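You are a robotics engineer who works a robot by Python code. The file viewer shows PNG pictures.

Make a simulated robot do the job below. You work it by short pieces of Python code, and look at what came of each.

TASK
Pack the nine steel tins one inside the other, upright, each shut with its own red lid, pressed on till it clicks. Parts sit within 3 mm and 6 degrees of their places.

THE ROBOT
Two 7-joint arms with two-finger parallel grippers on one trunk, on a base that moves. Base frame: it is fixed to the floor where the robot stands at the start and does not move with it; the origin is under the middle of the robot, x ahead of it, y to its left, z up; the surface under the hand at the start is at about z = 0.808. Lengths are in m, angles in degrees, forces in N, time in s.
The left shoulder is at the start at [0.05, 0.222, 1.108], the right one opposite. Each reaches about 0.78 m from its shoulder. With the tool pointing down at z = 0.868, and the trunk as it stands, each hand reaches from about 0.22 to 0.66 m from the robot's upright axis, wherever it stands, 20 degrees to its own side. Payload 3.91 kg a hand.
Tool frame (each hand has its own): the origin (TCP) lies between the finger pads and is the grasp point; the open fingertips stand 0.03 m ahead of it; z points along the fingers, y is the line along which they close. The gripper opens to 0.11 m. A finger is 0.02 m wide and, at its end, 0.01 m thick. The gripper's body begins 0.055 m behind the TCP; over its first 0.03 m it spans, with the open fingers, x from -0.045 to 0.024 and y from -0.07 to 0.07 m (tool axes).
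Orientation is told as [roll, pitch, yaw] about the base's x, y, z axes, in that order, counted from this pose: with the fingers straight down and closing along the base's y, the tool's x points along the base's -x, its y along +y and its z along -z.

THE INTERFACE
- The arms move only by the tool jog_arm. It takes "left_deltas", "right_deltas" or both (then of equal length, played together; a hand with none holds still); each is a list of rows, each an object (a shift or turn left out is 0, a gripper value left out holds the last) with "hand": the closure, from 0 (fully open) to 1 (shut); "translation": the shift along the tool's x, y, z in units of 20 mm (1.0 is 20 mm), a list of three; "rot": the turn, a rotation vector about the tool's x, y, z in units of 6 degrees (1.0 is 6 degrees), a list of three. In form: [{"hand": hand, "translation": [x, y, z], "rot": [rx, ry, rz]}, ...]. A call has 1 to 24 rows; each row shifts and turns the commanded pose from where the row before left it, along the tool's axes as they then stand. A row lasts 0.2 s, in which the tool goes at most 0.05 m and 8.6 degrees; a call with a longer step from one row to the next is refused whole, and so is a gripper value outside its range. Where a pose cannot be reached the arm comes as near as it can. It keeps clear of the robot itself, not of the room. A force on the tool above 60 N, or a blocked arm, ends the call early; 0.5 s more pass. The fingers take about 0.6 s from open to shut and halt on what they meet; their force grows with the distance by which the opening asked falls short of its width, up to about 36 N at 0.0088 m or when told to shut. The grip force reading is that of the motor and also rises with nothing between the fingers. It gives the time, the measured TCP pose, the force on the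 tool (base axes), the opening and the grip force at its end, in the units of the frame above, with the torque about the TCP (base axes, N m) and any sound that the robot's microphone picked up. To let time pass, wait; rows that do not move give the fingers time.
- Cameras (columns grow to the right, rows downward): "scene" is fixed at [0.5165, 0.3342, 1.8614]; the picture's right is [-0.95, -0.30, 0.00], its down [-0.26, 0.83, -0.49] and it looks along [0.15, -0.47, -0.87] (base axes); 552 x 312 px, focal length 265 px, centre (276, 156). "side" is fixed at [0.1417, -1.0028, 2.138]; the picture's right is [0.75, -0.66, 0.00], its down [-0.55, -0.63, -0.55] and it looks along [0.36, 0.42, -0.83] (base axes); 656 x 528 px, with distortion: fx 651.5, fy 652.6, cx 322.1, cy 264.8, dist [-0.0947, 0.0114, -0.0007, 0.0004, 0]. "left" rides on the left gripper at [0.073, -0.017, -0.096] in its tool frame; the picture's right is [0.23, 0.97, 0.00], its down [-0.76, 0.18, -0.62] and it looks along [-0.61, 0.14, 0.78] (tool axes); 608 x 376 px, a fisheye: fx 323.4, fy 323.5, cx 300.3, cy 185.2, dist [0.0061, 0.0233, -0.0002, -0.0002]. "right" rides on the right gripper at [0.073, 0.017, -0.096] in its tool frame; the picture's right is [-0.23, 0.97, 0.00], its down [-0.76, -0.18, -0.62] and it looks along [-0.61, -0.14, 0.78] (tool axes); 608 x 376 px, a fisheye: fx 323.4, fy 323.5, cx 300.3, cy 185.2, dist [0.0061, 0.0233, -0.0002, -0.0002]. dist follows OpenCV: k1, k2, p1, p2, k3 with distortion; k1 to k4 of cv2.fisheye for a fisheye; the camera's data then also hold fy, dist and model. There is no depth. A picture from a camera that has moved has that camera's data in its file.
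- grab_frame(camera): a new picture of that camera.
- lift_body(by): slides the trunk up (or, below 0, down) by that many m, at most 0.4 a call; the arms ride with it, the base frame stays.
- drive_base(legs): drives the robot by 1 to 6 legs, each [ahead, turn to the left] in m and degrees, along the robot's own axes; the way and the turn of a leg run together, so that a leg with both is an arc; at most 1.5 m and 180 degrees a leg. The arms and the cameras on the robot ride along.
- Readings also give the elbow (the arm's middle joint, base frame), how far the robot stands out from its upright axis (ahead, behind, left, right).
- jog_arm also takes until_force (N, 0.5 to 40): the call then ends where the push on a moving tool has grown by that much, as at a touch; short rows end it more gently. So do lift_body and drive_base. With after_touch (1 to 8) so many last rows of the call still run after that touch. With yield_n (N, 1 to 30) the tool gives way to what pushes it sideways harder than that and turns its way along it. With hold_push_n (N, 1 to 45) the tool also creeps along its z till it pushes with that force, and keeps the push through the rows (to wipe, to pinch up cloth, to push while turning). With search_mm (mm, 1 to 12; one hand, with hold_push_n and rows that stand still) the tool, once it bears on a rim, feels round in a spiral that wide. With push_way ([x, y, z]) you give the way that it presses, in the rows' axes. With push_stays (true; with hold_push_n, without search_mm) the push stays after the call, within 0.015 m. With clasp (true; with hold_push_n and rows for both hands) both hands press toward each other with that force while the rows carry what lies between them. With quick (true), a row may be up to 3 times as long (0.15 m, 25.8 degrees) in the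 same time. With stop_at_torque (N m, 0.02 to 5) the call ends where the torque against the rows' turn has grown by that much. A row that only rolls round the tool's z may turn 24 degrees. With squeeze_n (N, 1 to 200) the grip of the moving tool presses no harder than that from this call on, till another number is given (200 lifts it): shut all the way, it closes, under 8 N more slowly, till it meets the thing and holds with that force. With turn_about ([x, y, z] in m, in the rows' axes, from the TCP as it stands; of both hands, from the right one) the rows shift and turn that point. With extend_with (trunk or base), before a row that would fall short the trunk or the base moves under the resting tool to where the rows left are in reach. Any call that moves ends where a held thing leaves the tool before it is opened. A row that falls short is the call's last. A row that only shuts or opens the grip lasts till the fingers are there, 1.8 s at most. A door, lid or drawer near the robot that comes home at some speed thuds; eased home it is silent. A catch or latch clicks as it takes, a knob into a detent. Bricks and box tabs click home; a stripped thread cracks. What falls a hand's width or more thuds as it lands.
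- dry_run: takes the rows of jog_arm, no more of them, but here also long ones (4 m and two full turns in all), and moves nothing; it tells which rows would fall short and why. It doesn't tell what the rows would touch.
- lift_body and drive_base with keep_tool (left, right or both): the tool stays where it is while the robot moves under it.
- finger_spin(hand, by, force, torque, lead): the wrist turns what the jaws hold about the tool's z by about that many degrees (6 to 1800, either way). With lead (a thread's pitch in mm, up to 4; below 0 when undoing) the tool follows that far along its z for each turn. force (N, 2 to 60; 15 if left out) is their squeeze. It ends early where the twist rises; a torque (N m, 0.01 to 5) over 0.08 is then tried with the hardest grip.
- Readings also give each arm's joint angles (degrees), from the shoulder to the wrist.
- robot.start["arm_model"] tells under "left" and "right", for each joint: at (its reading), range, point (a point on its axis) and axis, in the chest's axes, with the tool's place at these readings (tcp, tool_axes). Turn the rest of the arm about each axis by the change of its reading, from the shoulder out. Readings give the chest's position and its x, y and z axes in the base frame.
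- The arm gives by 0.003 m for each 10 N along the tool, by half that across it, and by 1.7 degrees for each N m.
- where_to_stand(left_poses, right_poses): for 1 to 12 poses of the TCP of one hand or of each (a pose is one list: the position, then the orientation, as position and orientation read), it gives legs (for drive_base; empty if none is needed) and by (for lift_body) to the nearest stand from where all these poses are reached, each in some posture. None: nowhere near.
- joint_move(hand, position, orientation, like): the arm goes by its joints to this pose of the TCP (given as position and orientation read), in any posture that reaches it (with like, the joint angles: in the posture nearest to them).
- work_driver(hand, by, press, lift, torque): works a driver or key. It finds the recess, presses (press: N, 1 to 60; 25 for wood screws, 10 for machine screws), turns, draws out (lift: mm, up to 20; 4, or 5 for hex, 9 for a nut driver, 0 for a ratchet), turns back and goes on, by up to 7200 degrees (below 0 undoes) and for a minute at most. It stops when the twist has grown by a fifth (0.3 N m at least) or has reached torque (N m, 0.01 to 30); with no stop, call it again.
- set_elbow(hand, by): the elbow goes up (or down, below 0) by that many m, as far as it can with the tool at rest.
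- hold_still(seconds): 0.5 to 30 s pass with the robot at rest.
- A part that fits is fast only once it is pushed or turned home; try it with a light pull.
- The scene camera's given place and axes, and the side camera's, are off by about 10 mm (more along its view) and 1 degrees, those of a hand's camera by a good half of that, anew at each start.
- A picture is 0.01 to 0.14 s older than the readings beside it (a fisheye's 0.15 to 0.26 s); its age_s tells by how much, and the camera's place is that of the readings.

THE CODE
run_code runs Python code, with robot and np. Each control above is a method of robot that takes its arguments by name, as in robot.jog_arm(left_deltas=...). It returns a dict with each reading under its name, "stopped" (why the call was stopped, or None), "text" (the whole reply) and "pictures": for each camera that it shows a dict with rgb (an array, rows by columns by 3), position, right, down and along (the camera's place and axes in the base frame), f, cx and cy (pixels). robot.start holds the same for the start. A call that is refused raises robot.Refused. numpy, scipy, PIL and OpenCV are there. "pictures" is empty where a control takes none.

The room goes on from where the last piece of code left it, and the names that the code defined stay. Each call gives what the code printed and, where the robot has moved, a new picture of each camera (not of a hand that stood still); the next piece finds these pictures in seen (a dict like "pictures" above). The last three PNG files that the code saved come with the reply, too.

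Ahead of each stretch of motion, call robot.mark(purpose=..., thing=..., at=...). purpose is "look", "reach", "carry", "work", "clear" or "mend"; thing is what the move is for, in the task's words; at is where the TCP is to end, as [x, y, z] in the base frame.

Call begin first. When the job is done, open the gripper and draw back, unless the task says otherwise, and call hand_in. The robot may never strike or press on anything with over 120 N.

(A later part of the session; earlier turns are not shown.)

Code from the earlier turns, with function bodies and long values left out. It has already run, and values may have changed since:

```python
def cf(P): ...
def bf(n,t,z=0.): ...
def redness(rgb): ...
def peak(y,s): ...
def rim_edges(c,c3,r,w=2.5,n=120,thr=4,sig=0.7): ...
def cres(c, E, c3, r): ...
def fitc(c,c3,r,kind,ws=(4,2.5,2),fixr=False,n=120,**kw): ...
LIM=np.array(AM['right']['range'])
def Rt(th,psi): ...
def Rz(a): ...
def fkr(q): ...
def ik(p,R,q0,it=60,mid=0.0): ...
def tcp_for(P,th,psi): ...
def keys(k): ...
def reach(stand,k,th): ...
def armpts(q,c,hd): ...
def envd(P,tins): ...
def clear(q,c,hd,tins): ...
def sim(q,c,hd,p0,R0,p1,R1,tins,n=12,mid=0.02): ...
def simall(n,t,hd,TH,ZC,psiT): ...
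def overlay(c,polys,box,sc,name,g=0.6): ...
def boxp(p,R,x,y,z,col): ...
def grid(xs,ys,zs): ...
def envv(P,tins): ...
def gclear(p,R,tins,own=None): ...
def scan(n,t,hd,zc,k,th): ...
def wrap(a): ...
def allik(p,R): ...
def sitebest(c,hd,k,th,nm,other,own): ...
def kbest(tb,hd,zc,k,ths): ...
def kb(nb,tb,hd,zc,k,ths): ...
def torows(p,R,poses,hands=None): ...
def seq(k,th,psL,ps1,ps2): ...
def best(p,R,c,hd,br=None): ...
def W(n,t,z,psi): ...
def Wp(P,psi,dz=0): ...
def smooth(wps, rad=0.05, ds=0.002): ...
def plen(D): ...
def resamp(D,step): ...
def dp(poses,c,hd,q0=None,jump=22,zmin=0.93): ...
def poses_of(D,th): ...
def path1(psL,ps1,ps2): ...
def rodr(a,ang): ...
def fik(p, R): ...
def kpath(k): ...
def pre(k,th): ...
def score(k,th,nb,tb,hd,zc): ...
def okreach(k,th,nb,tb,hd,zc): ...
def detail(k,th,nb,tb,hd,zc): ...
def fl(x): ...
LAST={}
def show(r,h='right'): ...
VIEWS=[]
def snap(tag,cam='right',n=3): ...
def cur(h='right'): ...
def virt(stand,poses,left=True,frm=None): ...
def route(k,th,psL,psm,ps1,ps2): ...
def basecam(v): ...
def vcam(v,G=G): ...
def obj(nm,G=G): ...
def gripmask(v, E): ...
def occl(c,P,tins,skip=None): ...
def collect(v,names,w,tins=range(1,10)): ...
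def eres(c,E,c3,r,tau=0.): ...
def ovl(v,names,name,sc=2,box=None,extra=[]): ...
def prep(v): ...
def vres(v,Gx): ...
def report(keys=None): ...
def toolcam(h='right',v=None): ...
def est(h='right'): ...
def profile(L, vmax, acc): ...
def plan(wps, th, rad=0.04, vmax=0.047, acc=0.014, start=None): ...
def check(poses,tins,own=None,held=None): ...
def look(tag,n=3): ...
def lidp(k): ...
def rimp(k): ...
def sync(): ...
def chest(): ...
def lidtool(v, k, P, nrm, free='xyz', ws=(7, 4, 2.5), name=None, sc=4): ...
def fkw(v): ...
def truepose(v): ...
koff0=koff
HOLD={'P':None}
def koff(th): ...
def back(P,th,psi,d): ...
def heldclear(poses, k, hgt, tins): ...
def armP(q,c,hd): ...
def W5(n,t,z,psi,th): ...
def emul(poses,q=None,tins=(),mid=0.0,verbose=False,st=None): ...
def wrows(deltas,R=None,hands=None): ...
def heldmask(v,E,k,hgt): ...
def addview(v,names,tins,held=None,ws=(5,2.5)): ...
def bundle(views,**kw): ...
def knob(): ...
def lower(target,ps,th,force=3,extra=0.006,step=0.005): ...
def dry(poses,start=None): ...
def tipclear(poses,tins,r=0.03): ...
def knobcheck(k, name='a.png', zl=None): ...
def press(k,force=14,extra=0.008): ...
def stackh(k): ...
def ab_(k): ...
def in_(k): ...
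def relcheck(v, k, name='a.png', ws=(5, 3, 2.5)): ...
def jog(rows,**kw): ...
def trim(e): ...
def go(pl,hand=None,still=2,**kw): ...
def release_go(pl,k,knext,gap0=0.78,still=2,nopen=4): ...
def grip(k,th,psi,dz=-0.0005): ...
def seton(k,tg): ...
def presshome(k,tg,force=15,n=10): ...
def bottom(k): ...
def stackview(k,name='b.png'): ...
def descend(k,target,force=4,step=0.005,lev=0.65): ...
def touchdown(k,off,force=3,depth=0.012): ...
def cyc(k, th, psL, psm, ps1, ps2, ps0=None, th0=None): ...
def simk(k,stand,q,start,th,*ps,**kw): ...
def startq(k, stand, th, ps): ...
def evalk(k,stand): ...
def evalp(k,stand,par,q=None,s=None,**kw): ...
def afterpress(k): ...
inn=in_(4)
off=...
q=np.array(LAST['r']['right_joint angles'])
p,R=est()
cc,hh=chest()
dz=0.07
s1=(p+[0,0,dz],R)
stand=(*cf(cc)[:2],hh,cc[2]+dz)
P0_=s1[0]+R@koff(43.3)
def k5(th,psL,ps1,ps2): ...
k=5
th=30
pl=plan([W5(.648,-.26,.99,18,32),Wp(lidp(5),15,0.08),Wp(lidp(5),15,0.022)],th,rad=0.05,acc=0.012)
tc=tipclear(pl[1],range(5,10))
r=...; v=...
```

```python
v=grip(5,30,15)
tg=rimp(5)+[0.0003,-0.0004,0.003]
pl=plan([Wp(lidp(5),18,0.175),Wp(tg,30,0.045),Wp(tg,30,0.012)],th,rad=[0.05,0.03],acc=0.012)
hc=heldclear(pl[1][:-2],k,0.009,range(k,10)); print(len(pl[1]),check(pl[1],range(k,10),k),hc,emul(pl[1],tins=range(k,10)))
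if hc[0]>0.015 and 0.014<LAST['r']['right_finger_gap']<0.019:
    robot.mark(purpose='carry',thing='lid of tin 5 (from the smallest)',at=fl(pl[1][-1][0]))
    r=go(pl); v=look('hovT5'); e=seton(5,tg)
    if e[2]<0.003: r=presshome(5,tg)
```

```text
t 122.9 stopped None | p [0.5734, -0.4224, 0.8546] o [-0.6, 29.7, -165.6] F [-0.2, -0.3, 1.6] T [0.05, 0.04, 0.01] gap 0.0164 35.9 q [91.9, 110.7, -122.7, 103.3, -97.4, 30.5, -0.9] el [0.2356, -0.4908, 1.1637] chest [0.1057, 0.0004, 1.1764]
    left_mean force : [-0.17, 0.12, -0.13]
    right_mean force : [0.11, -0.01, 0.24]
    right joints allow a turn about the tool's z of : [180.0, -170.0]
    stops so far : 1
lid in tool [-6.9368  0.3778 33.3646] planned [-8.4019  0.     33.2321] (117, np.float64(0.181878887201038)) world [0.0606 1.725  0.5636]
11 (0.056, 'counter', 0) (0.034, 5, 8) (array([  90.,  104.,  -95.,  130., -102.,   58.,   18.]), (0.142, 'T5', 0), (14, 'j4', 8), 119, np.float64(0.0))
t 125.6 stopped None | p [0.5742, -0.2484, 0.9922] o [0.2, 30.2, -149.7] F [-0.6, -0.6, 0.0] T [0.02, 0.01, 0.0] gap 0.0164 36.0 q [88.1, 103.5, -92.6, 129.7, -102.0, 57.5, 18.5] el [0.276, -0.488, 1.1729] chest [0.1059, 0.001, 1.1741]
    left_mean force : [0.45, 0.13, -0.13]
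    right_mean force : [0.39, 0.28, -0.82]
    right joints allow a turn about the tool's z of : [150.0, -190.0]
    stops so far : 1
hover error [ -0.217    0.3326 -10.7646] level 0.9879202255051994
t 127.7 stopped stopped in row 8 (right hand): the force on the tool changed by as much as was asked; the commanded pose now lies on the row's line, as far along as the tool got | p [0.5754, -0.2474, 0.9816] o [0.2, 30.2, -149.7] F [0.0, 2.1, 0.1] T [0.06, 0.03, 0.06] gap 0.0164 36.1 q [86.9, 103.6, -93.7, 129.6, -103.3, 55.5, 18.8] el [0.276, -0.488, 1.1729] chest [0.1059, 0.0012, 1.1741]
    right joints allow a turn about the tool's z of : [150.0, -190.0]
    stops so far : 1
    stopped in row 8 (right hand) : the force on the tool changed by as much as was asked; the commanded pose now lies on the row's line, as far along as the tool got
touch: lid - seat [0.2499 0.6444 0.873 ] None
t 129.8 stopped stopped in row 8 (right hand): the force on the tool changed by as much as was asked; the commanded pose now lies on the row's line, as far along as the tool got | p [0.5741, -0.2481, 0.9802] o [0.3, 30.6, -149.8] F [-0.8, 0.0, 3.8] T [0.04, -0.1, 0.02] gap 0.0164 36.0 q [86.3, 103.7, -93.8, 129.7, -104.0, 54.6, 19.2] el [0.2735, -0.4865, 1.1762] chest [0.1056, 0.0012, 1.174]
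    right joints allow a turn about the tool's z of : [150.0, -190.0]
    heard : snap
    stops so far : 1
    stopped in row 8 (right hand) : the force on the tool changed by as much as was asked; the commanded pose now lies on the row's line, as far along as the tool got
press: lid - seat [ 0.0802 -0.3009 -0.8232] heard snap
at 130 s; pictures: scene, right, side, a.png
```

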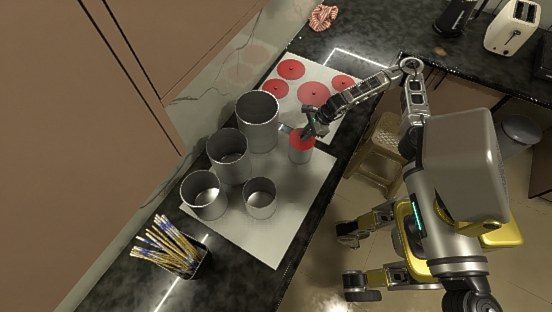

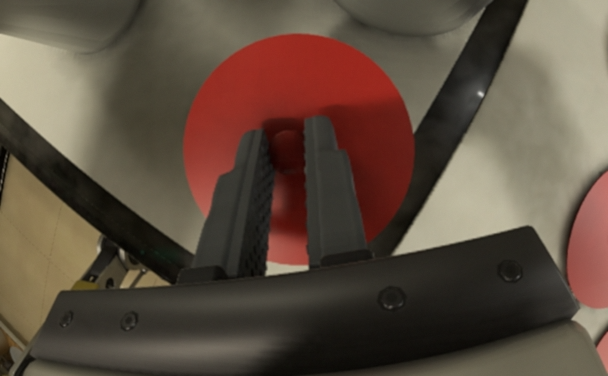

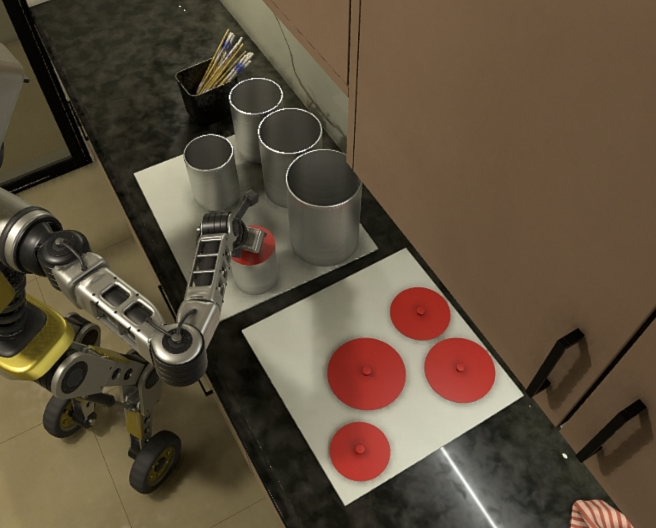

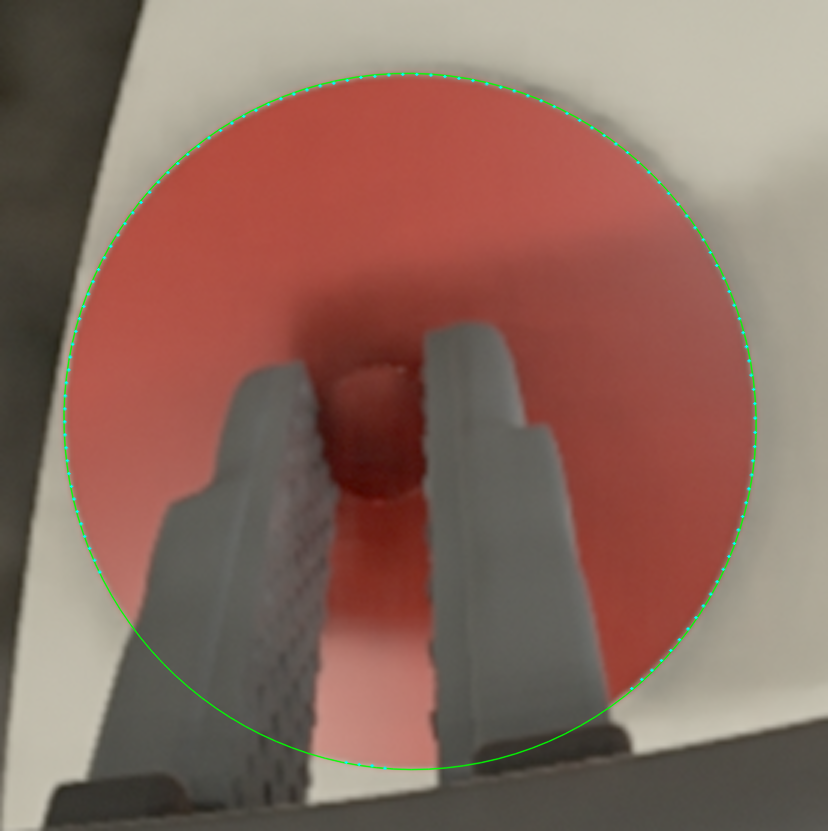

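```python
def afterpress(k):
    v=VIEWS[-1]; o=lidtool(v,k,HOLD['P'],HOLD['up'],'xyzt'); u=est()[1].T@[0,0,1.]; print('lid fit',o,'grip up',HOLD['up'],'press up',u)
    u=u+HOLD['up']; u[1]=0; HOLD['up']=u/np.linalg.norm(u); return np.degrees(np.arccos(-HOLD['up'][2]))
th=afterpress(5); ab=ab_(5); inn=in_(5); K=knob(); ps2=25
pl=plan([np.r_[K[:2],ab[2]+.02,30],Wp(ab,ps2,0.02),Wp(ab,ps2)],th,rad=[0.08,0.02],acc=0.011,vmax=0.04); full=pl[1]+[tcp_for((ab+inn)/2,th,ps2),tcp_for(inn,th,ps2)]
hc=heldclear(pl[1],k,stackh(k),range(k+2,10)); h2=heldclear(pl[1][:-2],k,stackh(k),[k+1]); print(th,len(pl[1]),check(full,range(k+1,10),k+1),hc,h2,emul(full,tins=range(k+1,10)),dry(full))
if min(hc[0],h2[0])>0.012:
    robot.mark(purpose='carry',thing='tin 5, shut, with the smaller ones inside',at=fl(full[-1][0]))
    r=go(pl); v=look('abT6'); print('top err',(knob()-ab)*1000,'bottom',(bottom(k)-rimp(k+1))*1000); print(lidtool(v,k,HOLD['P'],HOLD['up'],'xyzt'))
    addview(v,['T7','T8','T9'],range(6,10),(5,stackh(5))); stackview(k); ovl(v,['T7','T8','T9'],'a.png',2)
```

```text
lid fit (array([-0.0072,  0.0005,  0.0329]), array([ 0.4964,  0.0192, -0.8679]), 117, np.float64(0.20922821152429577)) grip up [ 0.496  -0.0098 -0.8683] press up [ 0.509   0.0062 -0.8608]
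30.166197408593792 15 (0.04, 'T6', 16) (0.056, 9, 5) (0.027, 6, 10) (array([  83.,   42.,  -86.,  104., -121.,   74.,   60.]), (0.132, 'T6', 16), (13, 'j4', 1), 104, np.float64(0.0)) every row is in reach
t 133.3 stopped None | p [0.6615, 0.0316, 1.1458] o [0.0, 29.5, -154.6] F [0.3, 0.4, -5.0] T [-0.04, 0.04, 0.04] gap 0.0164 36.4 q [100.3, 38.6, -77.3, 97.1, -103.1, 89.8, 51.4] el [0.5096, -0.2734, 1.218] chest [0.1062, 0.0007, 1.1711]
    left_mean force : [-0.24, 0.58, 0.33]
    right_mean force : [0.43, -0.01, -5.0]
    right joints allow a turn about the tool's z of : [120.0, -220.0]
    stops so far : 1
top err [ 2.2739  0.1913 -3.9922] bottom [ 0.9377 -0.5383  4.0162]
(array([-0.0069,  0.0005,  0.0334]), array([ 0.4915,  0.0202, -0.8706]), 117, np.float64(0.5354446665173462))
abT6 {'T8': 31} [-0.   0.3  0.1 -0.7 -0.1  0.4] 0.18
T7 [865.39  95.47] [0.53 0.57]
T8 [835.01 -82.13] [0.47 0.44]
T9 [ 783.07 -267.99] [0.54 0.48]
at 133 s; pictures: scene, right, side, b.png, a.png
```

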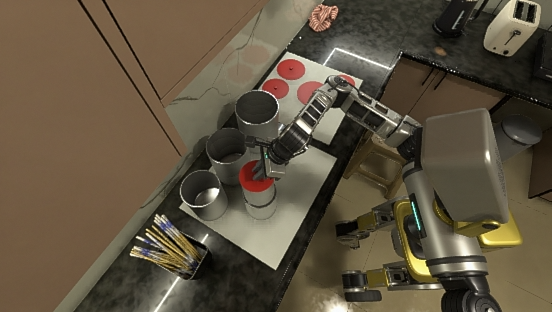

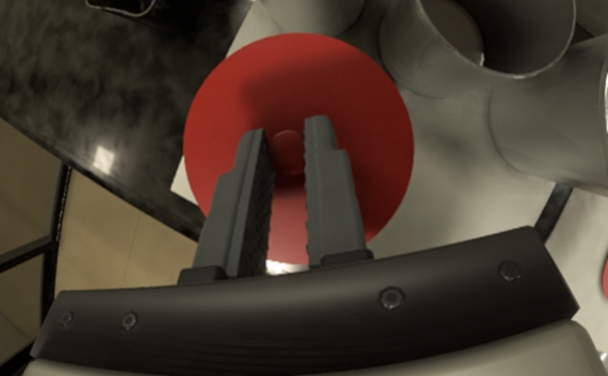

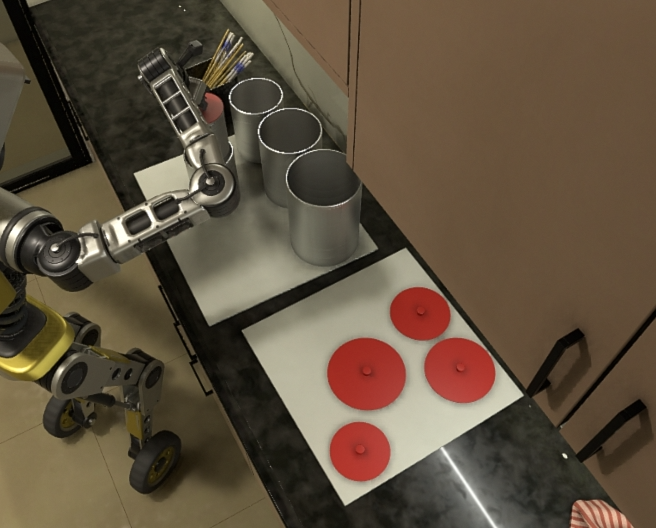

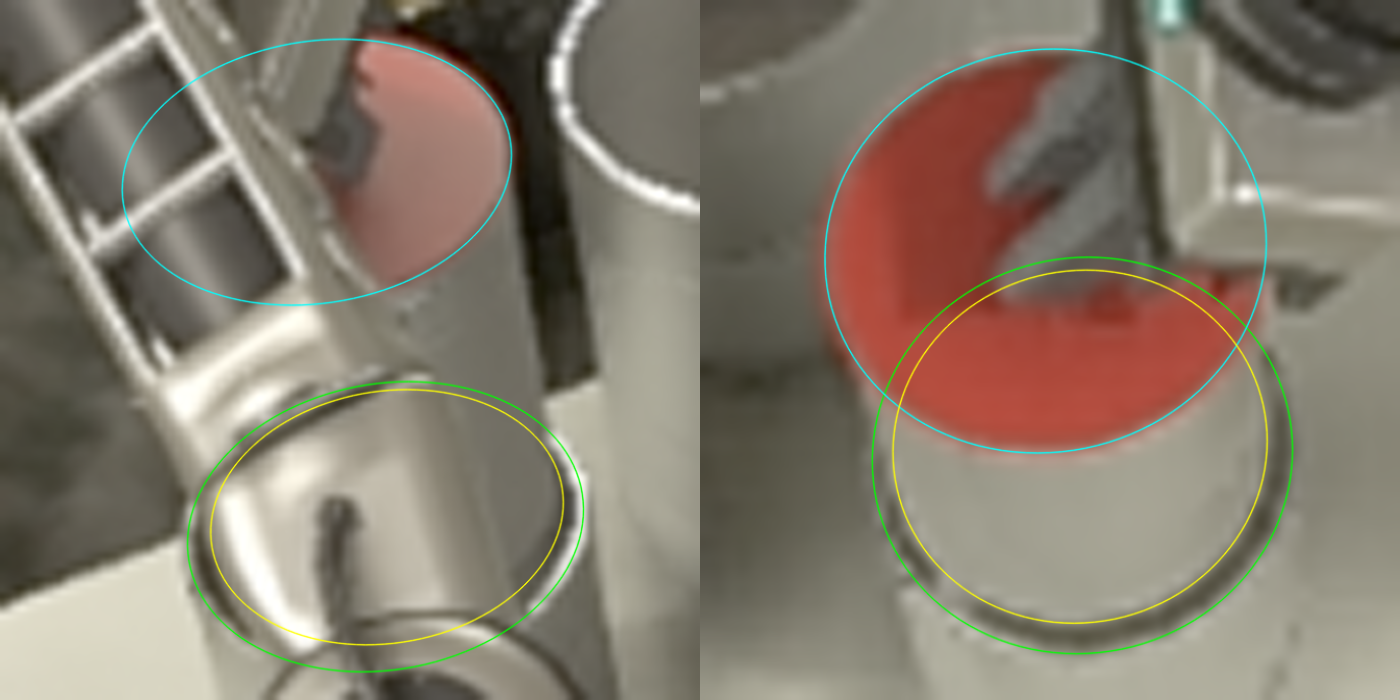

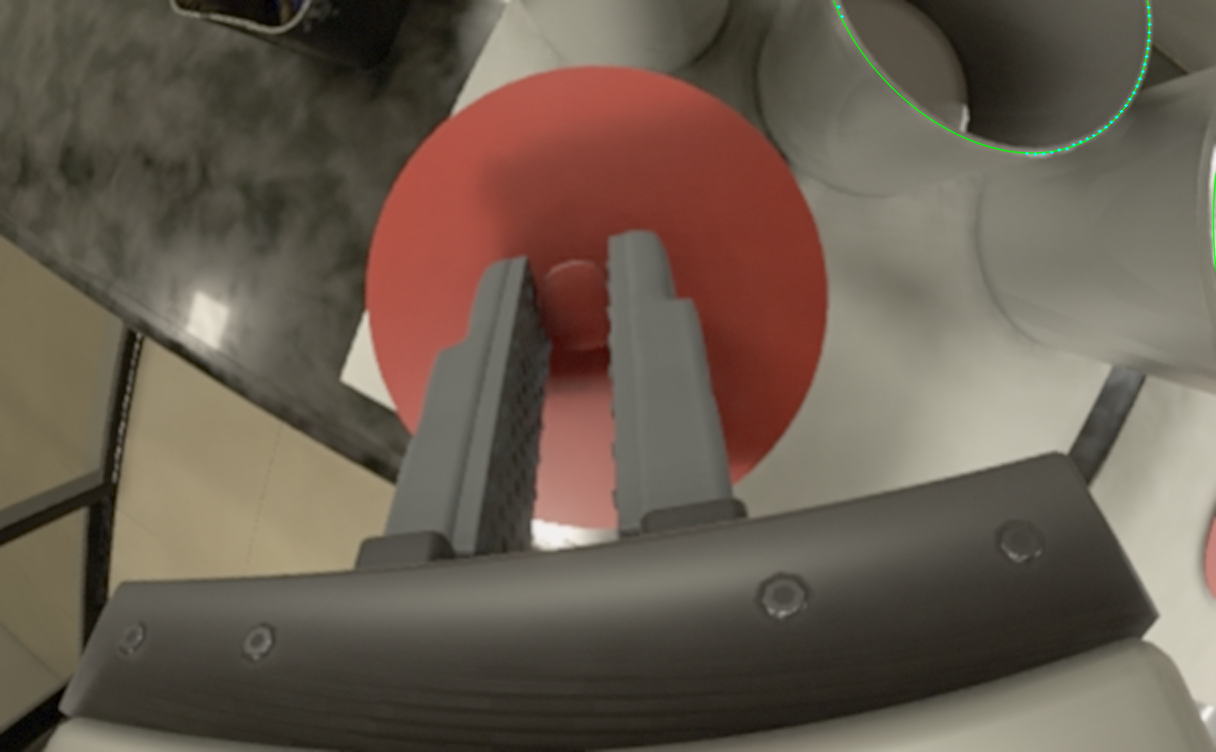

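```python
r=descend(5,inn+[0,0,0.006],step=0.008); v=look('lowT6'); print((knob()-inn)*1000,'bottom-top',(bottom(5)-knob())*1000); off=relcheck(v,5,'b.png')
if r['stopped'] is None and np.linalg.norm(off[:2])<0.004: off=touchdown(5,off,force=6.5,depth=0.016)
```

```text
t 140.3 stopped None | p [0.6571, 0.0324, 0.9895] o [0.1, 29.9, -155.2] F [0.1, 0.6, -4.2] T [-0.03, 0.08, 0.04] gap 0.0164 36.5 q [83.4, 41.9, -85.6, 104.3, -120.4, 75.3, 59.8] el [0.5077, -0.2892, 1.1507] chest [0.1075, -0.0004, 1.176]
    left_mean force : [0.1, 0.27, -0.26]
    right_mean force : [-0.15, 0.27, -5.45]
    right joints allow a turn about the tool's z of : [150.0, -240.0]
    stops so far : 1
[-0.6811  0.3832  5.9099] bottom-top [  -0.4422   -0.6772 -138.1261]
rim pts 53 rim shift [ 0.3 -0.8 -2. ] lid slip [ 0.4 -0.3 -0.5] 118 lid - rim [ -1.1   1.  -11.3]
bottom off [-1.5709  0.318 ] shift [ 0.6888 -0.1394]
t 142.9 stopped stopped in row 10 (right hand): the force on the tool changed by as much as was asked; the commanded pose now lies on the row's line, as far along as the tool got | p [0.6584, 0.0329, 0.984] o [0.1, 29.9, -155.2] F [-0.6, -0.3, -2.2] T [-0.04, -0.05, 0.0] gap 0.0164 35.8 q [82.5, 41.8, -85.8, 104.0, -121.3, 74.5, 59.9] el [0.5057, -0.2878, 1.1484] chest [0.1072, -0.0004, 1.176]
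    right joints allow a turn about the tool's z of : [150.0, -240.0]
    stops so far : 1
    stopped in row 10 (right hand) : the force on the tool changed by as much as was asked; the commanded pose now lies on the row's line, as far along as the tool got
knob - target [-0.0656  1.1726 -0.2631] bottom-top [  -0.2586   -0.6025 -138.1269]
rim pts 53 rim shift [ 0.2  0.2 -0.8] lid slip [ 0.2 -0.3 -0.4] 97 lid - rim [ -0.2   0.9 -18.5]
at 143 s; pictures: scene, right, side, b.png, a.png
```

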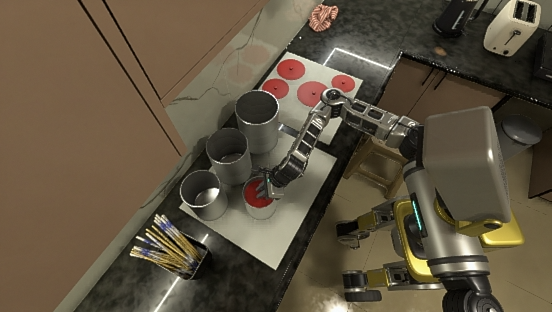

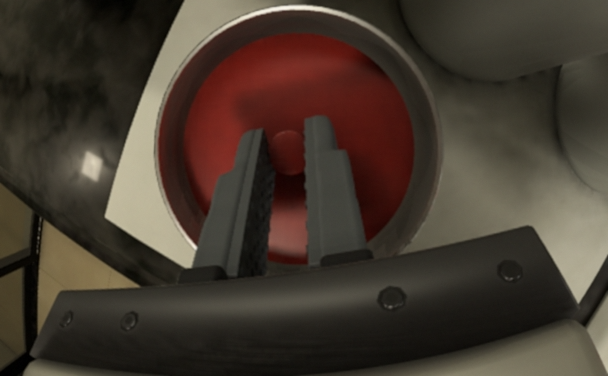

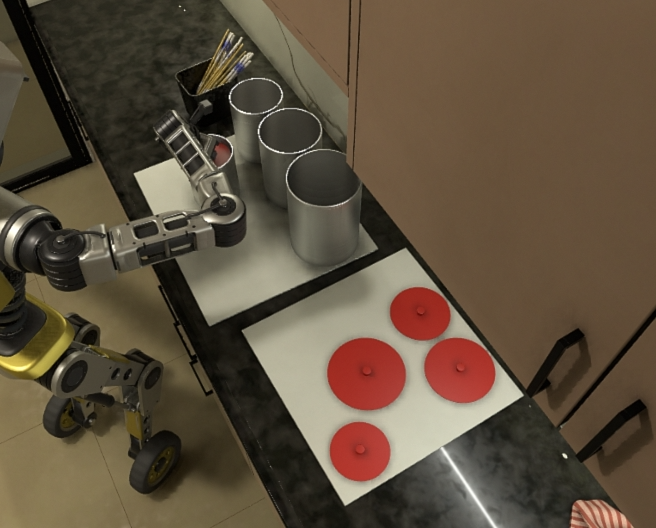

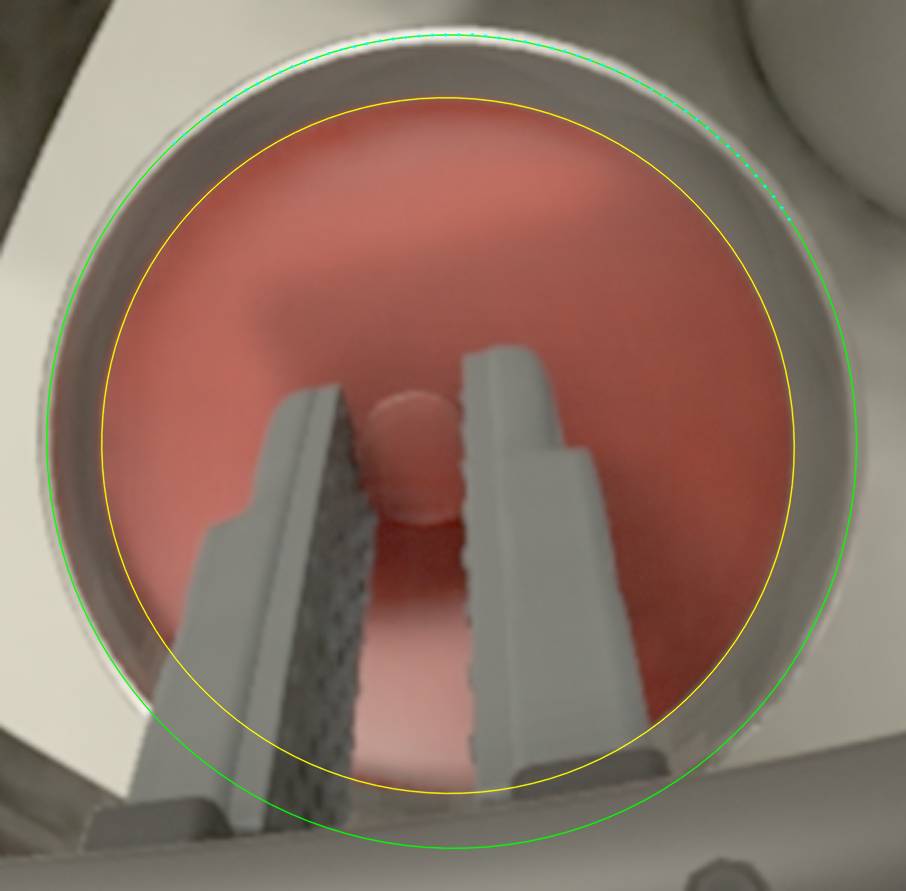

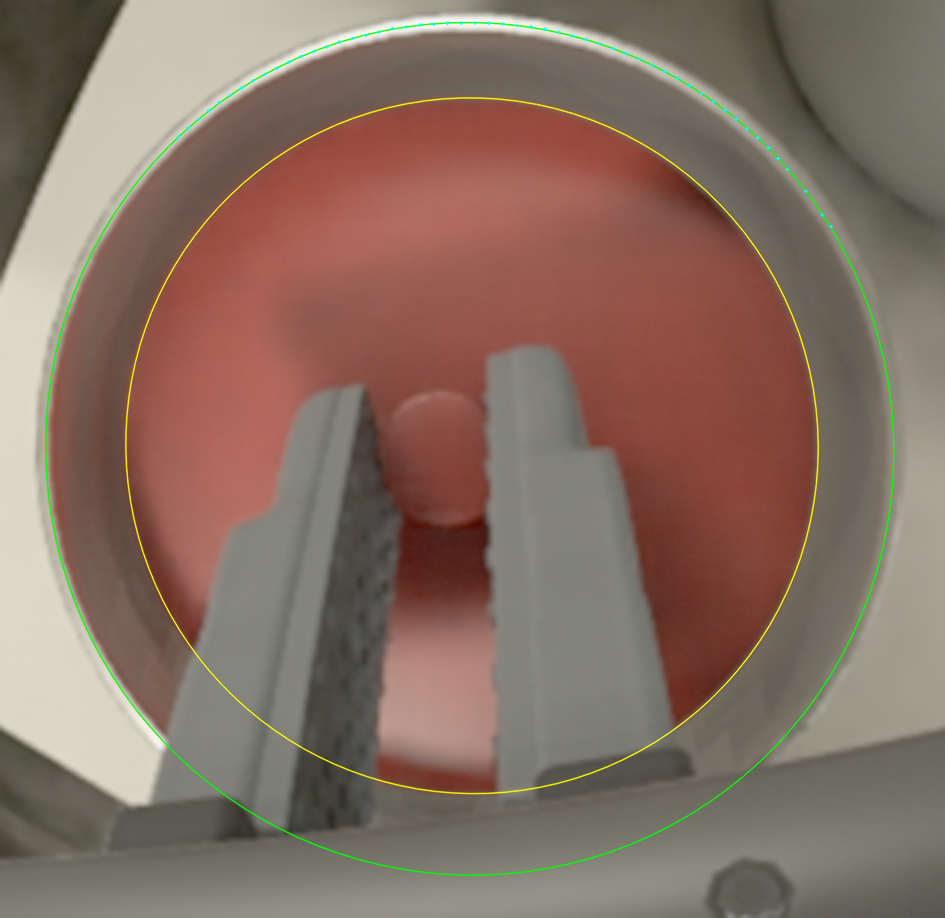

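```python
import inspect
names=['est','cur','chest','knob','bottom','lidp','rimp','stackh','ab_','in_','koff','koff0','tcp_for','W','W5','Wp','plan','go','release_go','check','heldclear','tipclear','emul','dry','jog','wrows','show','look','addview','knobcheck','stackview','lidtool','trim','grip','seton','presshome','afterpress','descend','relcheck','touchdown','cyc','simk','evalp']
names=['est','cur','chest','knob','bottom','lidp','rimp','stackh','ab_','in_','koff','koff0','tcp_for','W','W5','Wp','plan','go','release_go','check','heldclear']
names=['tipclear','emul','dry','jog','wrows','show','look','addview','torows','startq','bf','cf']
c,hd=chest(); print(cf(c),hd)
HP=HOLD['P']; HOLD['P']=None
q0=np.array(LAST['r']['right_joint angles'],float)
for h in (19.4,23,26,29):
  for z in (1.176,):
    stand=(cf(c)[0],cf(c)[1],h,z)
    q,e=ik(Rz(h).T@(est()[0]-bf(stand[0],stand[1],z)),Rz(h).T@est()[1],q0,it=40)
    q1,s1,o=simk(6,stand,q,est(),44,-55,-35,15,20,ps0=25,th0=32)
    print(h,z,'k6',o,q1)
    q2,s2,o=simk(7,stand,q1,s1,45,-35,-30,20,10)
    print('     k7',o,q2)
HOLD['P']=HP
```

```text
[0.1049 0.0221 1.176 ] 19.384415589428333
19.4 1.176 k6 [(0.127, 'counter', 1, 'j6', 0, (0.039, 'counter')), (0.138, 'T6', 1, 'j6', 0, (0.068, 'counter')), (0.083, 'cabL', 21, 'j6', 0, (0.022, 'T8'))] [  83.   16.  -81.   46. -124.   53.   37.]
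     k7 [(0.109, 'T9', 1, 'j6', 0, (0.039, 'counter')), (0.109, 'T9', 3, 'j6', 0, (0.034, 'T8')), (0.064, 'cabL', 15, 'j4', 0, (0.017, 'T8'))] [  86.   49.  -86.   82. -126.   59.   52.]
23 1.176 k6 [(0.127, 'counter', 0, 'j6', 0, (0.039, 'counter')), (0.138, 'T6', 0, 'j6', 0, (0.068, 'counter')), (0.083, 'cabL', 20, 'j6', 0, (0.022, 'T8'))] [  83.   24.  -81.   53. -126.   55.   41.]
     k7 [(0.109, 'T9', 0, 'j6', 0, (0.039, 'counter')), (0.109, 'T9', 1, 'j6', 0, (0.034, 'T8')), (0.064, 'cabL', 32, 'j4', 0, (0.017, 'T8'))] [  85.   55.  -85.   86. -127.   60.   53.]
26 1.176 k6 [(0.127, 'counter', 0, 'j6', 0, (0.039, 'counter')), (0.138, 'T6', 0, 'j6', 0, (0.068, 'counter')), (0.083, 'cabL', 19, 'j6', 0, (0.022, 'T8'))] [  82.   30.  -82.   59. -127.   56.   44.]
     k7 [(0.109, 'T9', 0, 'j6', 0, (0.039, 'counter')), (0.109, 'T9', 1, 'j6', 0, (0.034, 'T8')), (0.064, 'cabL', 33, 'j6', 0, (0.017, 'T8'))] [  88.   61.  -89.   89. -126.   59.   55.]
29 1.176 k6 [(0.127, 'counter', 0, 'j6', 0, (0.039, 'counter')), (0.138, 'T6', 0, 'j6', 0, (0.068, 'counter')), (0.083, 'cabL', 17, 'j6', 0, (0.022, 'T8'))] [  82.   35.  -82.   64. -127.   57.   46.]
     k7 [(0.109, 'T9', 0, 'j6', 0, (0.039, 'counter')), (0.109, 'T9', 2, 'j6', 0, (0.034, 'T8')), (0.064, 'cabL', 33, 'j6', 0, (0.017, 'T8'))] [  92.   66.  -94.   92. -126.   58.   57.]
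at 143 s; pictures: none, as the robot has not moved
```

```python
print(LIM)
HOLD['P']=None
a,b,c_=cyc(6,44,-55,-35,15,20,ps0=25,th0=32)
q=q0; s=est(); allp=[]
for w in (a,b,c_):
    pl=plan(w,44,rad=0.04,acc=0.02,start=s); s=pl[1][-1]; allp.append(pl[1])
    print(len(pl[1])); q,*_=emul(pl[1],q,range(6,10),verbose=True)
print(dry(allp[0]))
print(dry(allp[2]))
HOLD['P']=HP
```

```text
[[ -66.  170.]
 [ -23.  147.]
 [-147.  147.]
 [   2.  144.]
 [-164.  164.]
 [-115.  115.]
 [-172.  172.]]
25
0 [  84.   42.  -85.  105. -120.   76.   60.] [ 0.56 -0.18  1.15] 0.15 T6 0.0
1 [  88.   43.  -83.  106. -118.   80.   61.] [ 0.56 -0.18  1.17] 0.17 T9 0.0
2 [  89.   45.  -83.  110. -120.   84.   69.] [ 0.56 -0.19  1.17] 0.175 T9 0.0
3 [  89.   46.  -83.  113. -123.   88.   78.] [ 0.56 -0.2   1.17] 0.178 T9 0.0
4 [  89.   47.  -84.  116. -126.   93.   86.] [ 0.56 -0.2   1.17] 0.18 T9 0.0
5 [  88.   48.  -85.  118. -128.   98.   93.] [ 0.56 -0.2   1.17] 0.18 T9 0.0
6 [  88.   48.  -85.  119. -129.  103.  100.] [ 0.55 -0.21  1.17] 0.181 T9 0.0
7 [  88.   48.  -86.  119. -130.  107.  106.] [ 0.55 -0.21  1.17] 0.18 T9 0.0
8 [  87.   49.  -86.  119. -130.  112.  112.] [ 0.55 -0.21  1.17] 0.179 T9 0.0
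9 [  86.   55.  -87.  123. -132.  112.  114.] [ 0.54 -0.24  1.16] 0.18 T6 0.0
10 [  85.   65.  -88.  128. -134.  108.  111.] [ 0.52 -0.29  1.16] 0.192 T6 0.0
11 [  83.   75.  -89.  132. -137.  102.  108.] [ 0.49 -0.33  1.17] 0.19 T9 0.0
12 [  82.   85.  -90.  134. -139.   95.  104.] [ 0.46 -0.37  1.17] 0.18 T9 0.0
13 [  80.   94.  -92.  134. -141.   87.  100.] [ 0.42 -0.4   1.18] 0.177 T9 0.0
14 [  79.  102.  -94.  133. -143.   80.   97.] [ 0.38 -0.42  1.18] 0.181 T9 0.0
15 [  78.  109.  -95.  131. -144.   74.   96.] [ 0.35 -0.43  1.19] 0.189 T9 0.0
16 [  77.  114.  -97.  128. -145.   68.   94.] [ 0.32 -0.43  1.2 ] 0.202 T9 0.0
17 [  76.  118.  -99.  123. -145.   61.   92.] [ 0.3  -0.44  1.2 ] 0.219 T9 0.0
18 [  76.  121. -101.  118. -144.   56.   90.] [ 0.29 -0.44  1.21] 0.226 counter 0.0
19 [  75.  122. -103.  111. -143.   50.   89.] [ 0.28 -0.44  1.21] 0.218 counter 0.0
20 [  75.  123. -105.  103. -141.   44.   86.] [ 0.28 -0.44  1.21] 0.209 counter 0.0
21 [  75.  122. -109.   95. -138.   36.   83.] [ 0.28 -0.44  1.21] 0.197 counter 0.0
22 [  74.  121. -114.   86. -135.   27.   81.] [ 0.29 -0.44  1.2 ] 0.18 counter 0.0
23 [  79.  118. -123.   79. -139.   22.   84.] [ 0.3  -0.44  1.19] 0.147 counter 0.0
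24 [  85.  116. -129.   77. -143.   21.   88.] [ 0.31 -0.44  1.17] 0.127 counter 0.0
23
0 [  79.  117. -123.   79. -139.   22.   85.] [ 0.3  -0.44  1.19] 0.147 counter 0.0
1 [  72.  121. -113.   86. -134.   26.   81.] [ 0.29 -0.44  1.21] 0.183 counter 0.0
2 [  72.  122. -108.   95. -137.   35.   84.] [ 0.28 -0.44  1.21] 0.199 counter 0.0001
3 [  73.  122. -105.  103. -140.   43.   87.] [ 0.28 -0.44  1.21] 0.209 counter 0.0
4 [  73.  122. -102.  111. -143.   49.   89.] [ 0.28 -0.44  1.21] 0.218 counter 0.0
5 [  74.  121. -100.  117. -144.   55.   91.] [ 0.29 -0.44  1.21] 0.226 counter 0.0
6 [  74.  118.  -98.  123. -145.   61.   93.] [ 0.3  -0.44  1.21] 0.219 T9 0.0
7 [  75.  114.  -96.  128. -144.   67.   95.] [ 0.32 -0.43  1.2 ] 0.202 T9 0.0
8 [  75.  109.  -93.  131. -144.   74.   96.] [ 0.35 -0.43  1.19] 0.189 T9 0.0
9 [  76.  102.  -91.  133. -143.   80.   98.] [ 0.38 -0.41  1.19] 0.18 T9 0.0
10 [  78.   94.  -89.  134. -141.   88.  100.] [ 0.42 -0.39  1.18] 0.177 T9 0.0
11 [  79.   84.  -87.  134. -139.   96.  104.] [ 0.46 -0.37  1.17] 0.181 T9 0.0
12 [  81.   74.  -86.  131. -137.  104.  107.] [ 0.5  -0.33  1.16] 0.191 T9 0.0
13 [  82.   64.  -85.  128. -134.  110.  111.] [ 0.53 -0.28  1.16] 0.19 T6 0.0
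14 [  84.   54.  -84.  122. -133.  114.  113.] [ 0.55 -0.24  1.16] 0.179 T6 0.0
15 [  85.   47.  -84.  119. -133.  113.  110.] [ 0.55 -0.2   1.16] 0.175 T9 0.0
16 [  86.   46.  -84.  119. -134.  109.  105.] [ 0.56 -0.2   1.16] 0.175 T9 0.0
17 [  87.   45.  -85.  119. -134.  104.   99.] [ 0.56 -0.19  1.16] 0.175 T9 0.0
18 [  87.   44.  -84.  118. -134.   99.   93.] [ 0.56 -0.19  1.17] 0.174 T9 0.0
19 [  88.   43.  -84.  117. -134.   93.   87.] [ 0.56 -0.18  1.17] 0.174 T9 0.0
20 [  88.   42.  -84.  115. -133.   87.   80.] [ 0.56 -0.18  1.17] 0.172 T9 0.0
21 [  84.   42.  -86.  113. -137.   81.   79.] [ 0.56 -0.18  1.15] 0.156 T6 0.0
22 [  82.   42.  -88.  113. -140.   80.   80.] [ 0.56 -0.18  1.14] 0.138 T6 0.0
14
0 [  84.   42.  -86.  113. -137.   81.   78.] [ 0.56 -0.18  1.15] 0.156 T6 0.0
1 [  88.   42.  -84.  113. -132.   84.   76.] [ 0.56 -0.18  1.17] 0.173 T9 0.0
2 [  93.   41.  -80.  112. -126.   88.   73.] [ 0.56 -0.17  1.19] 0.186 T9 0.0
3 [  98.   40.  -77.  109. -120.   91.   70.] [ 0.56 -0.17  1.22] 0.2 T9 0.0
4 [ 103.   37.  -75.  102. -116.   93.   65.] [ 0.56 -0.16  1.24] 0.214 T9 0.0
5 [ 103.   33.  -75.   90. -117.   88.   57.] [ 0.56 -0.14  1.24] 0.176 cabL 0.0
6 [ 102.   29.  -76.   77. -117.   83.   49.] [ 0.55 -0.11  1.24] 0.138 cabL 0.0
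7 [ 102.   22.  -76.   61. -117.   77.   39.] [ 0.55 -0.08  1.24] 0.103 cabL 0.0001
8 [ 102.   12.  -76.   39. -115.   70.   27.] [ 0.53 -0.03  1.24] 0.082 cabL 0.0
9 [  98.   12.  -76.   37. -116.   66.   26.] [ 0.53 -0.02  1.22] 0.106 cabL 0.0
10 [  93.   15.  -78.   43. -118.   62.   31.] [ 0.54 -0.04  1.2 ] 0.144 cabL 0.0001
11 [  89.   16.  -80.   46. -121.   58.   34.] [ 0.55 -0.04  1.17] 0.148 T8 0.0
12 [  85.   16.  -81.   46. -123.   55.   36.] [ 0.54 -0.04  1.15] 0.116 T8 0.0
13 [  83.   16.  -82.   46. -124.   53.   37.] [ 0.54 -0.04  1.15] 0.1 T8 0.0
every row is in reach
every row is in reach
at 143 s; pictures: scene, side
```

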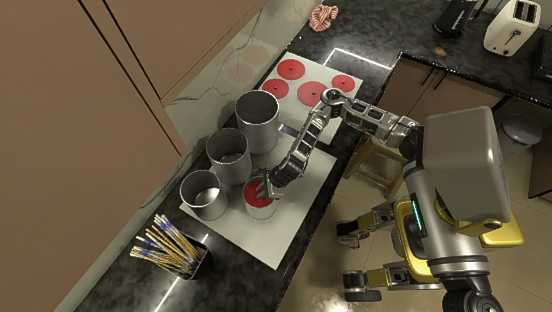

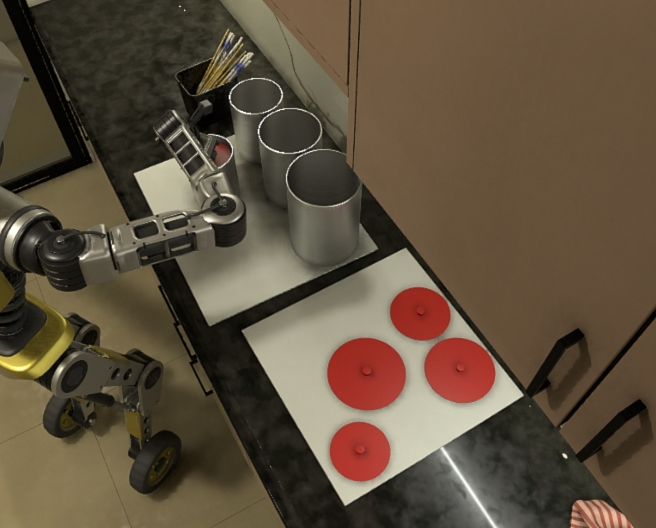

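```python
HOLD['P']=None
p,R=est(); th=np.degrees(np.arccos(-R[2,2])); K=p+R@koff(th); print(K,th)
L=lidp(6)
wps=[np.r_[K[:2],1.012,23,31],W5(.645,.04,1.012,0,36),W5(.64,-.20,.97,-30,42),W5(.625,-.54,.895,-53,44),Wp(L,-55,0.048),Wp(L,-55,0.022)]
pl=plan(wps,44,rad=0.04,acc=0.016)
print(len(pl[1]),check(pl[1],range(6,10),6),tipclear(pl[1][3:],range(6,10)),dry(pl[1]))
print(emul(pl[1],None,range(6,10)))
for P_,R_ in pl[1][:6]: print((P_+R_@koff(31)-K).round(4))
```

```text
[0.6659 0.0367 0.9502] 29.964467989474254
21 (0.054, 'T6', 0) (0.041, 6, 0) every row is in reach
(array([  80.,  118., -123.,   79., -138.,   22.,   82.]), (0.146, 'T6', 0), (5, 'j4', 8), 126, np.float64(0.0))
[-0.0002 -0.0001  0.0153]
[-0.001  -0.005   0.0453]
[-0.0084 -0.0433  0.0618]
[-0.0169 -0.0872  0.0619]
[-0.0258 -0.1321  0.0604]
[-0.0357 -0.1767  0.0543]
at 143 s; pictures: scene, side
```

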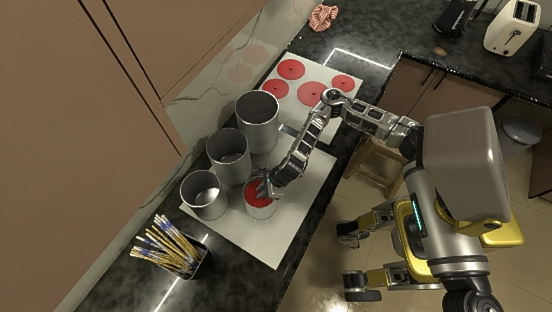

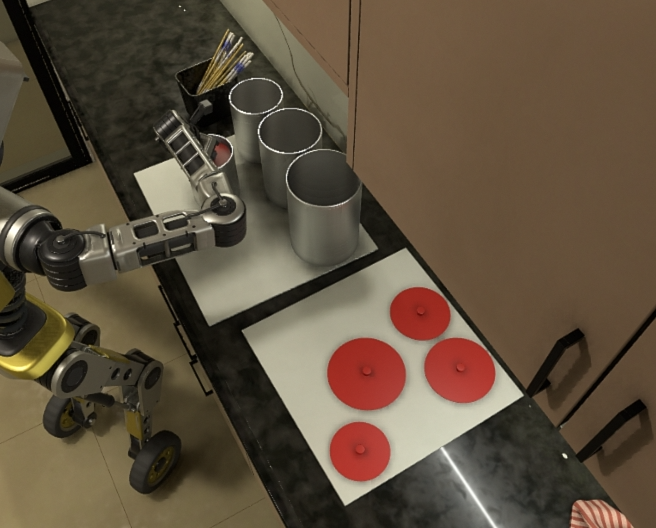

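```python
wps=[np.r_[K[:2],1.012,23,31],W5(.655,.04,1.012,-6,36),W5(.665,-.20,.97,-36,42),W5(.63,-.54,.895,-54,44),Wp(L,-55,0.048),Wp(L,-55,0.022)]
pl=plan(wps,44,rad=0.04,acc=0.014)
print(len(pl[1]),check(pl[1],range(6,10),6),tipclear(pl[1][3:],range(6,10)),emul(pl[1],None,range(6,10)))
assert len(pl[1])<=23 and check(pl[1],range(6,10),6)[0]>0.025
release_go(pl,5,6,nopen=3)
v=look('hoverL6'); addview(v,['L6','L7','L8','L9'],range(6,10)); knobcheck(5,'b.png')
p,R=est(); print('hover err',(p+R@koff0(44)-lidp(6))*1000)
```

```text
22 (0.052, 'T6', 0) (0.041, 6, 0) (array([  80.,  118., -122.,   79., -138.,   22.,   83.]), (0.145, 'T6', 0), (11, 'j4', 8), 124, np.float64(0.0))
t 148.4 stopped None | p [0.4736, -0.7155, 0.8706] o [-0.1, 43.7, 125.3] F [-1.0, -0.5, -0.3] T [-0.02, -0.02, 0.02] gap 0.0366 0.2 q [79.5, 116.2, -123.6, 77.8, -137.3, 21.0, 83.7] el [0.2068, -0.4938, 1.19] chest [0.1063, -0.0002, 1.1791]
    left_mean force : [0.03, 0.24, -0.13]
    right_mean force : [0.12, 0.12, -0.21]
    right joints allow a turn about the tool's z of : [160.0, -300.0]
    stops so far : 1
hoverL6 {'L6': 70, 'L8': 50, 'L9': 68} [-0.   0.   0.1 -0.7  0.   0.5] 0.13
L6 [ 478.8  -726.43] [0.37 0.36]
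L7 [ 807.2  -579.04] [0.38 0.35]
L8 [ 770.12 -738.18] [0.43 0.4 ]
L9 [ 609.19 -607.  ] [0.33 0.3 ]
hover err [ 3.2378 -0.1258 19.0889]
at 148 s; pictures: scene, right, side, b.png
```

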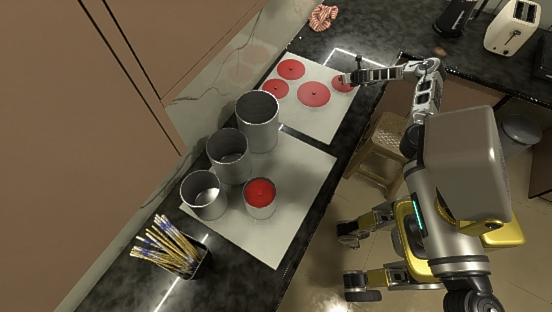

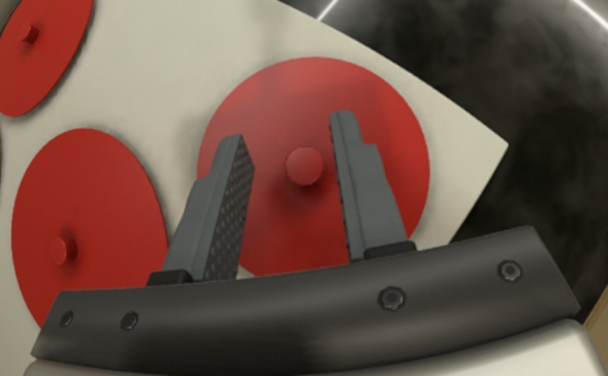

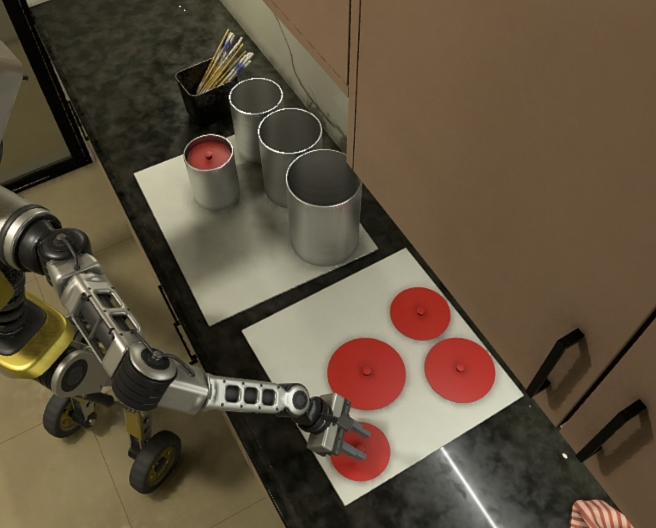

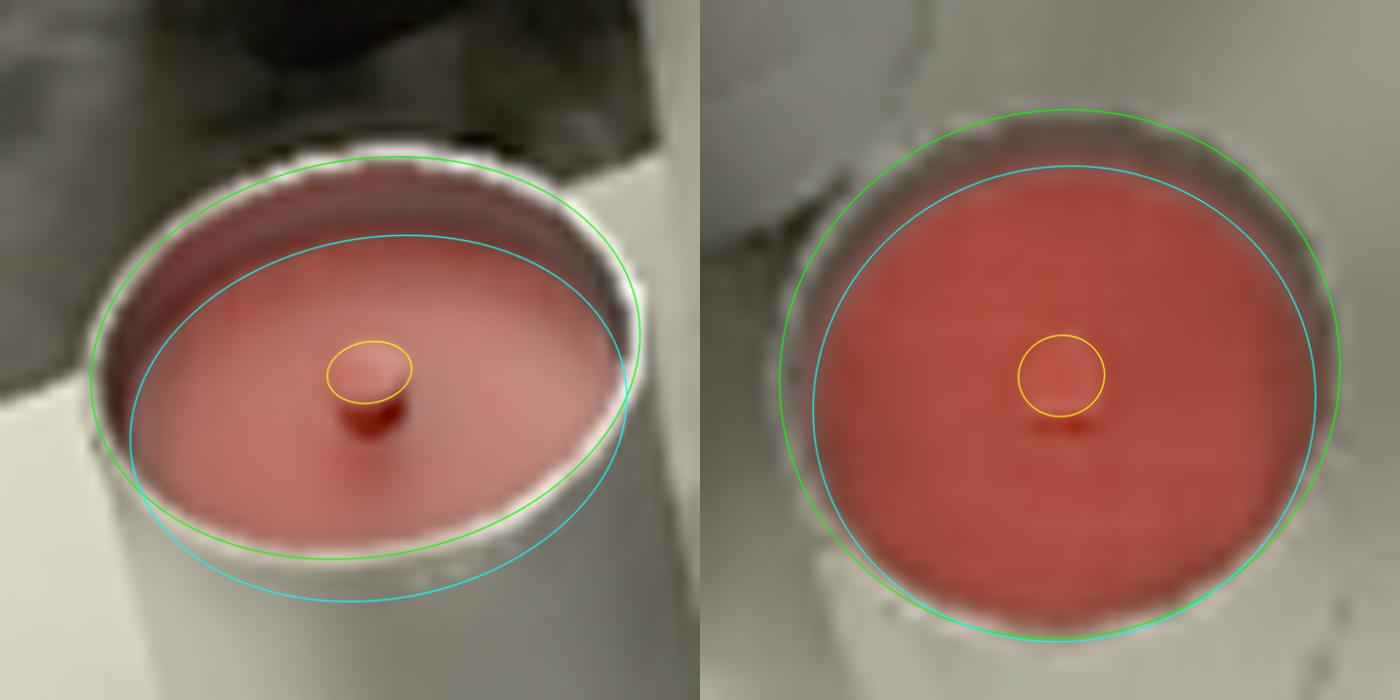

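```python
v=grip(6,44,-55)
```

```text
t 150.0 stopped None | p [0.4721, -0.7153, 0.8514] o [0.3, 44.2, 124.7] F [1.2, 0.4, -0.7] T [-0.02, -0.01, -0.02] gap 0.0166 36.7 q [86.6, 115.6, -130.5, 75.8, -143.3, 21.1, 88.2] el [0.2081, -0.4898, 1.1737] chest [0.1063, -0.0002, 1.1791]
    left_mean force : [0.11, -0.03, -0.28]
    right_mean force : [-0.08, -0.08, -0.13]
    right joints allow a turn about the tool's z of : [160.0, -300.0]
    stops so far : 1
lid in tool [-11.114    0.1981  30.7457] planned [-11.2454   0.      31.5776] (111, np.float64(0.15699160713183197)) world [ 0.415  -0.4015  0.1803]
at 150 s; pictures: scene, right, side, a.png
```

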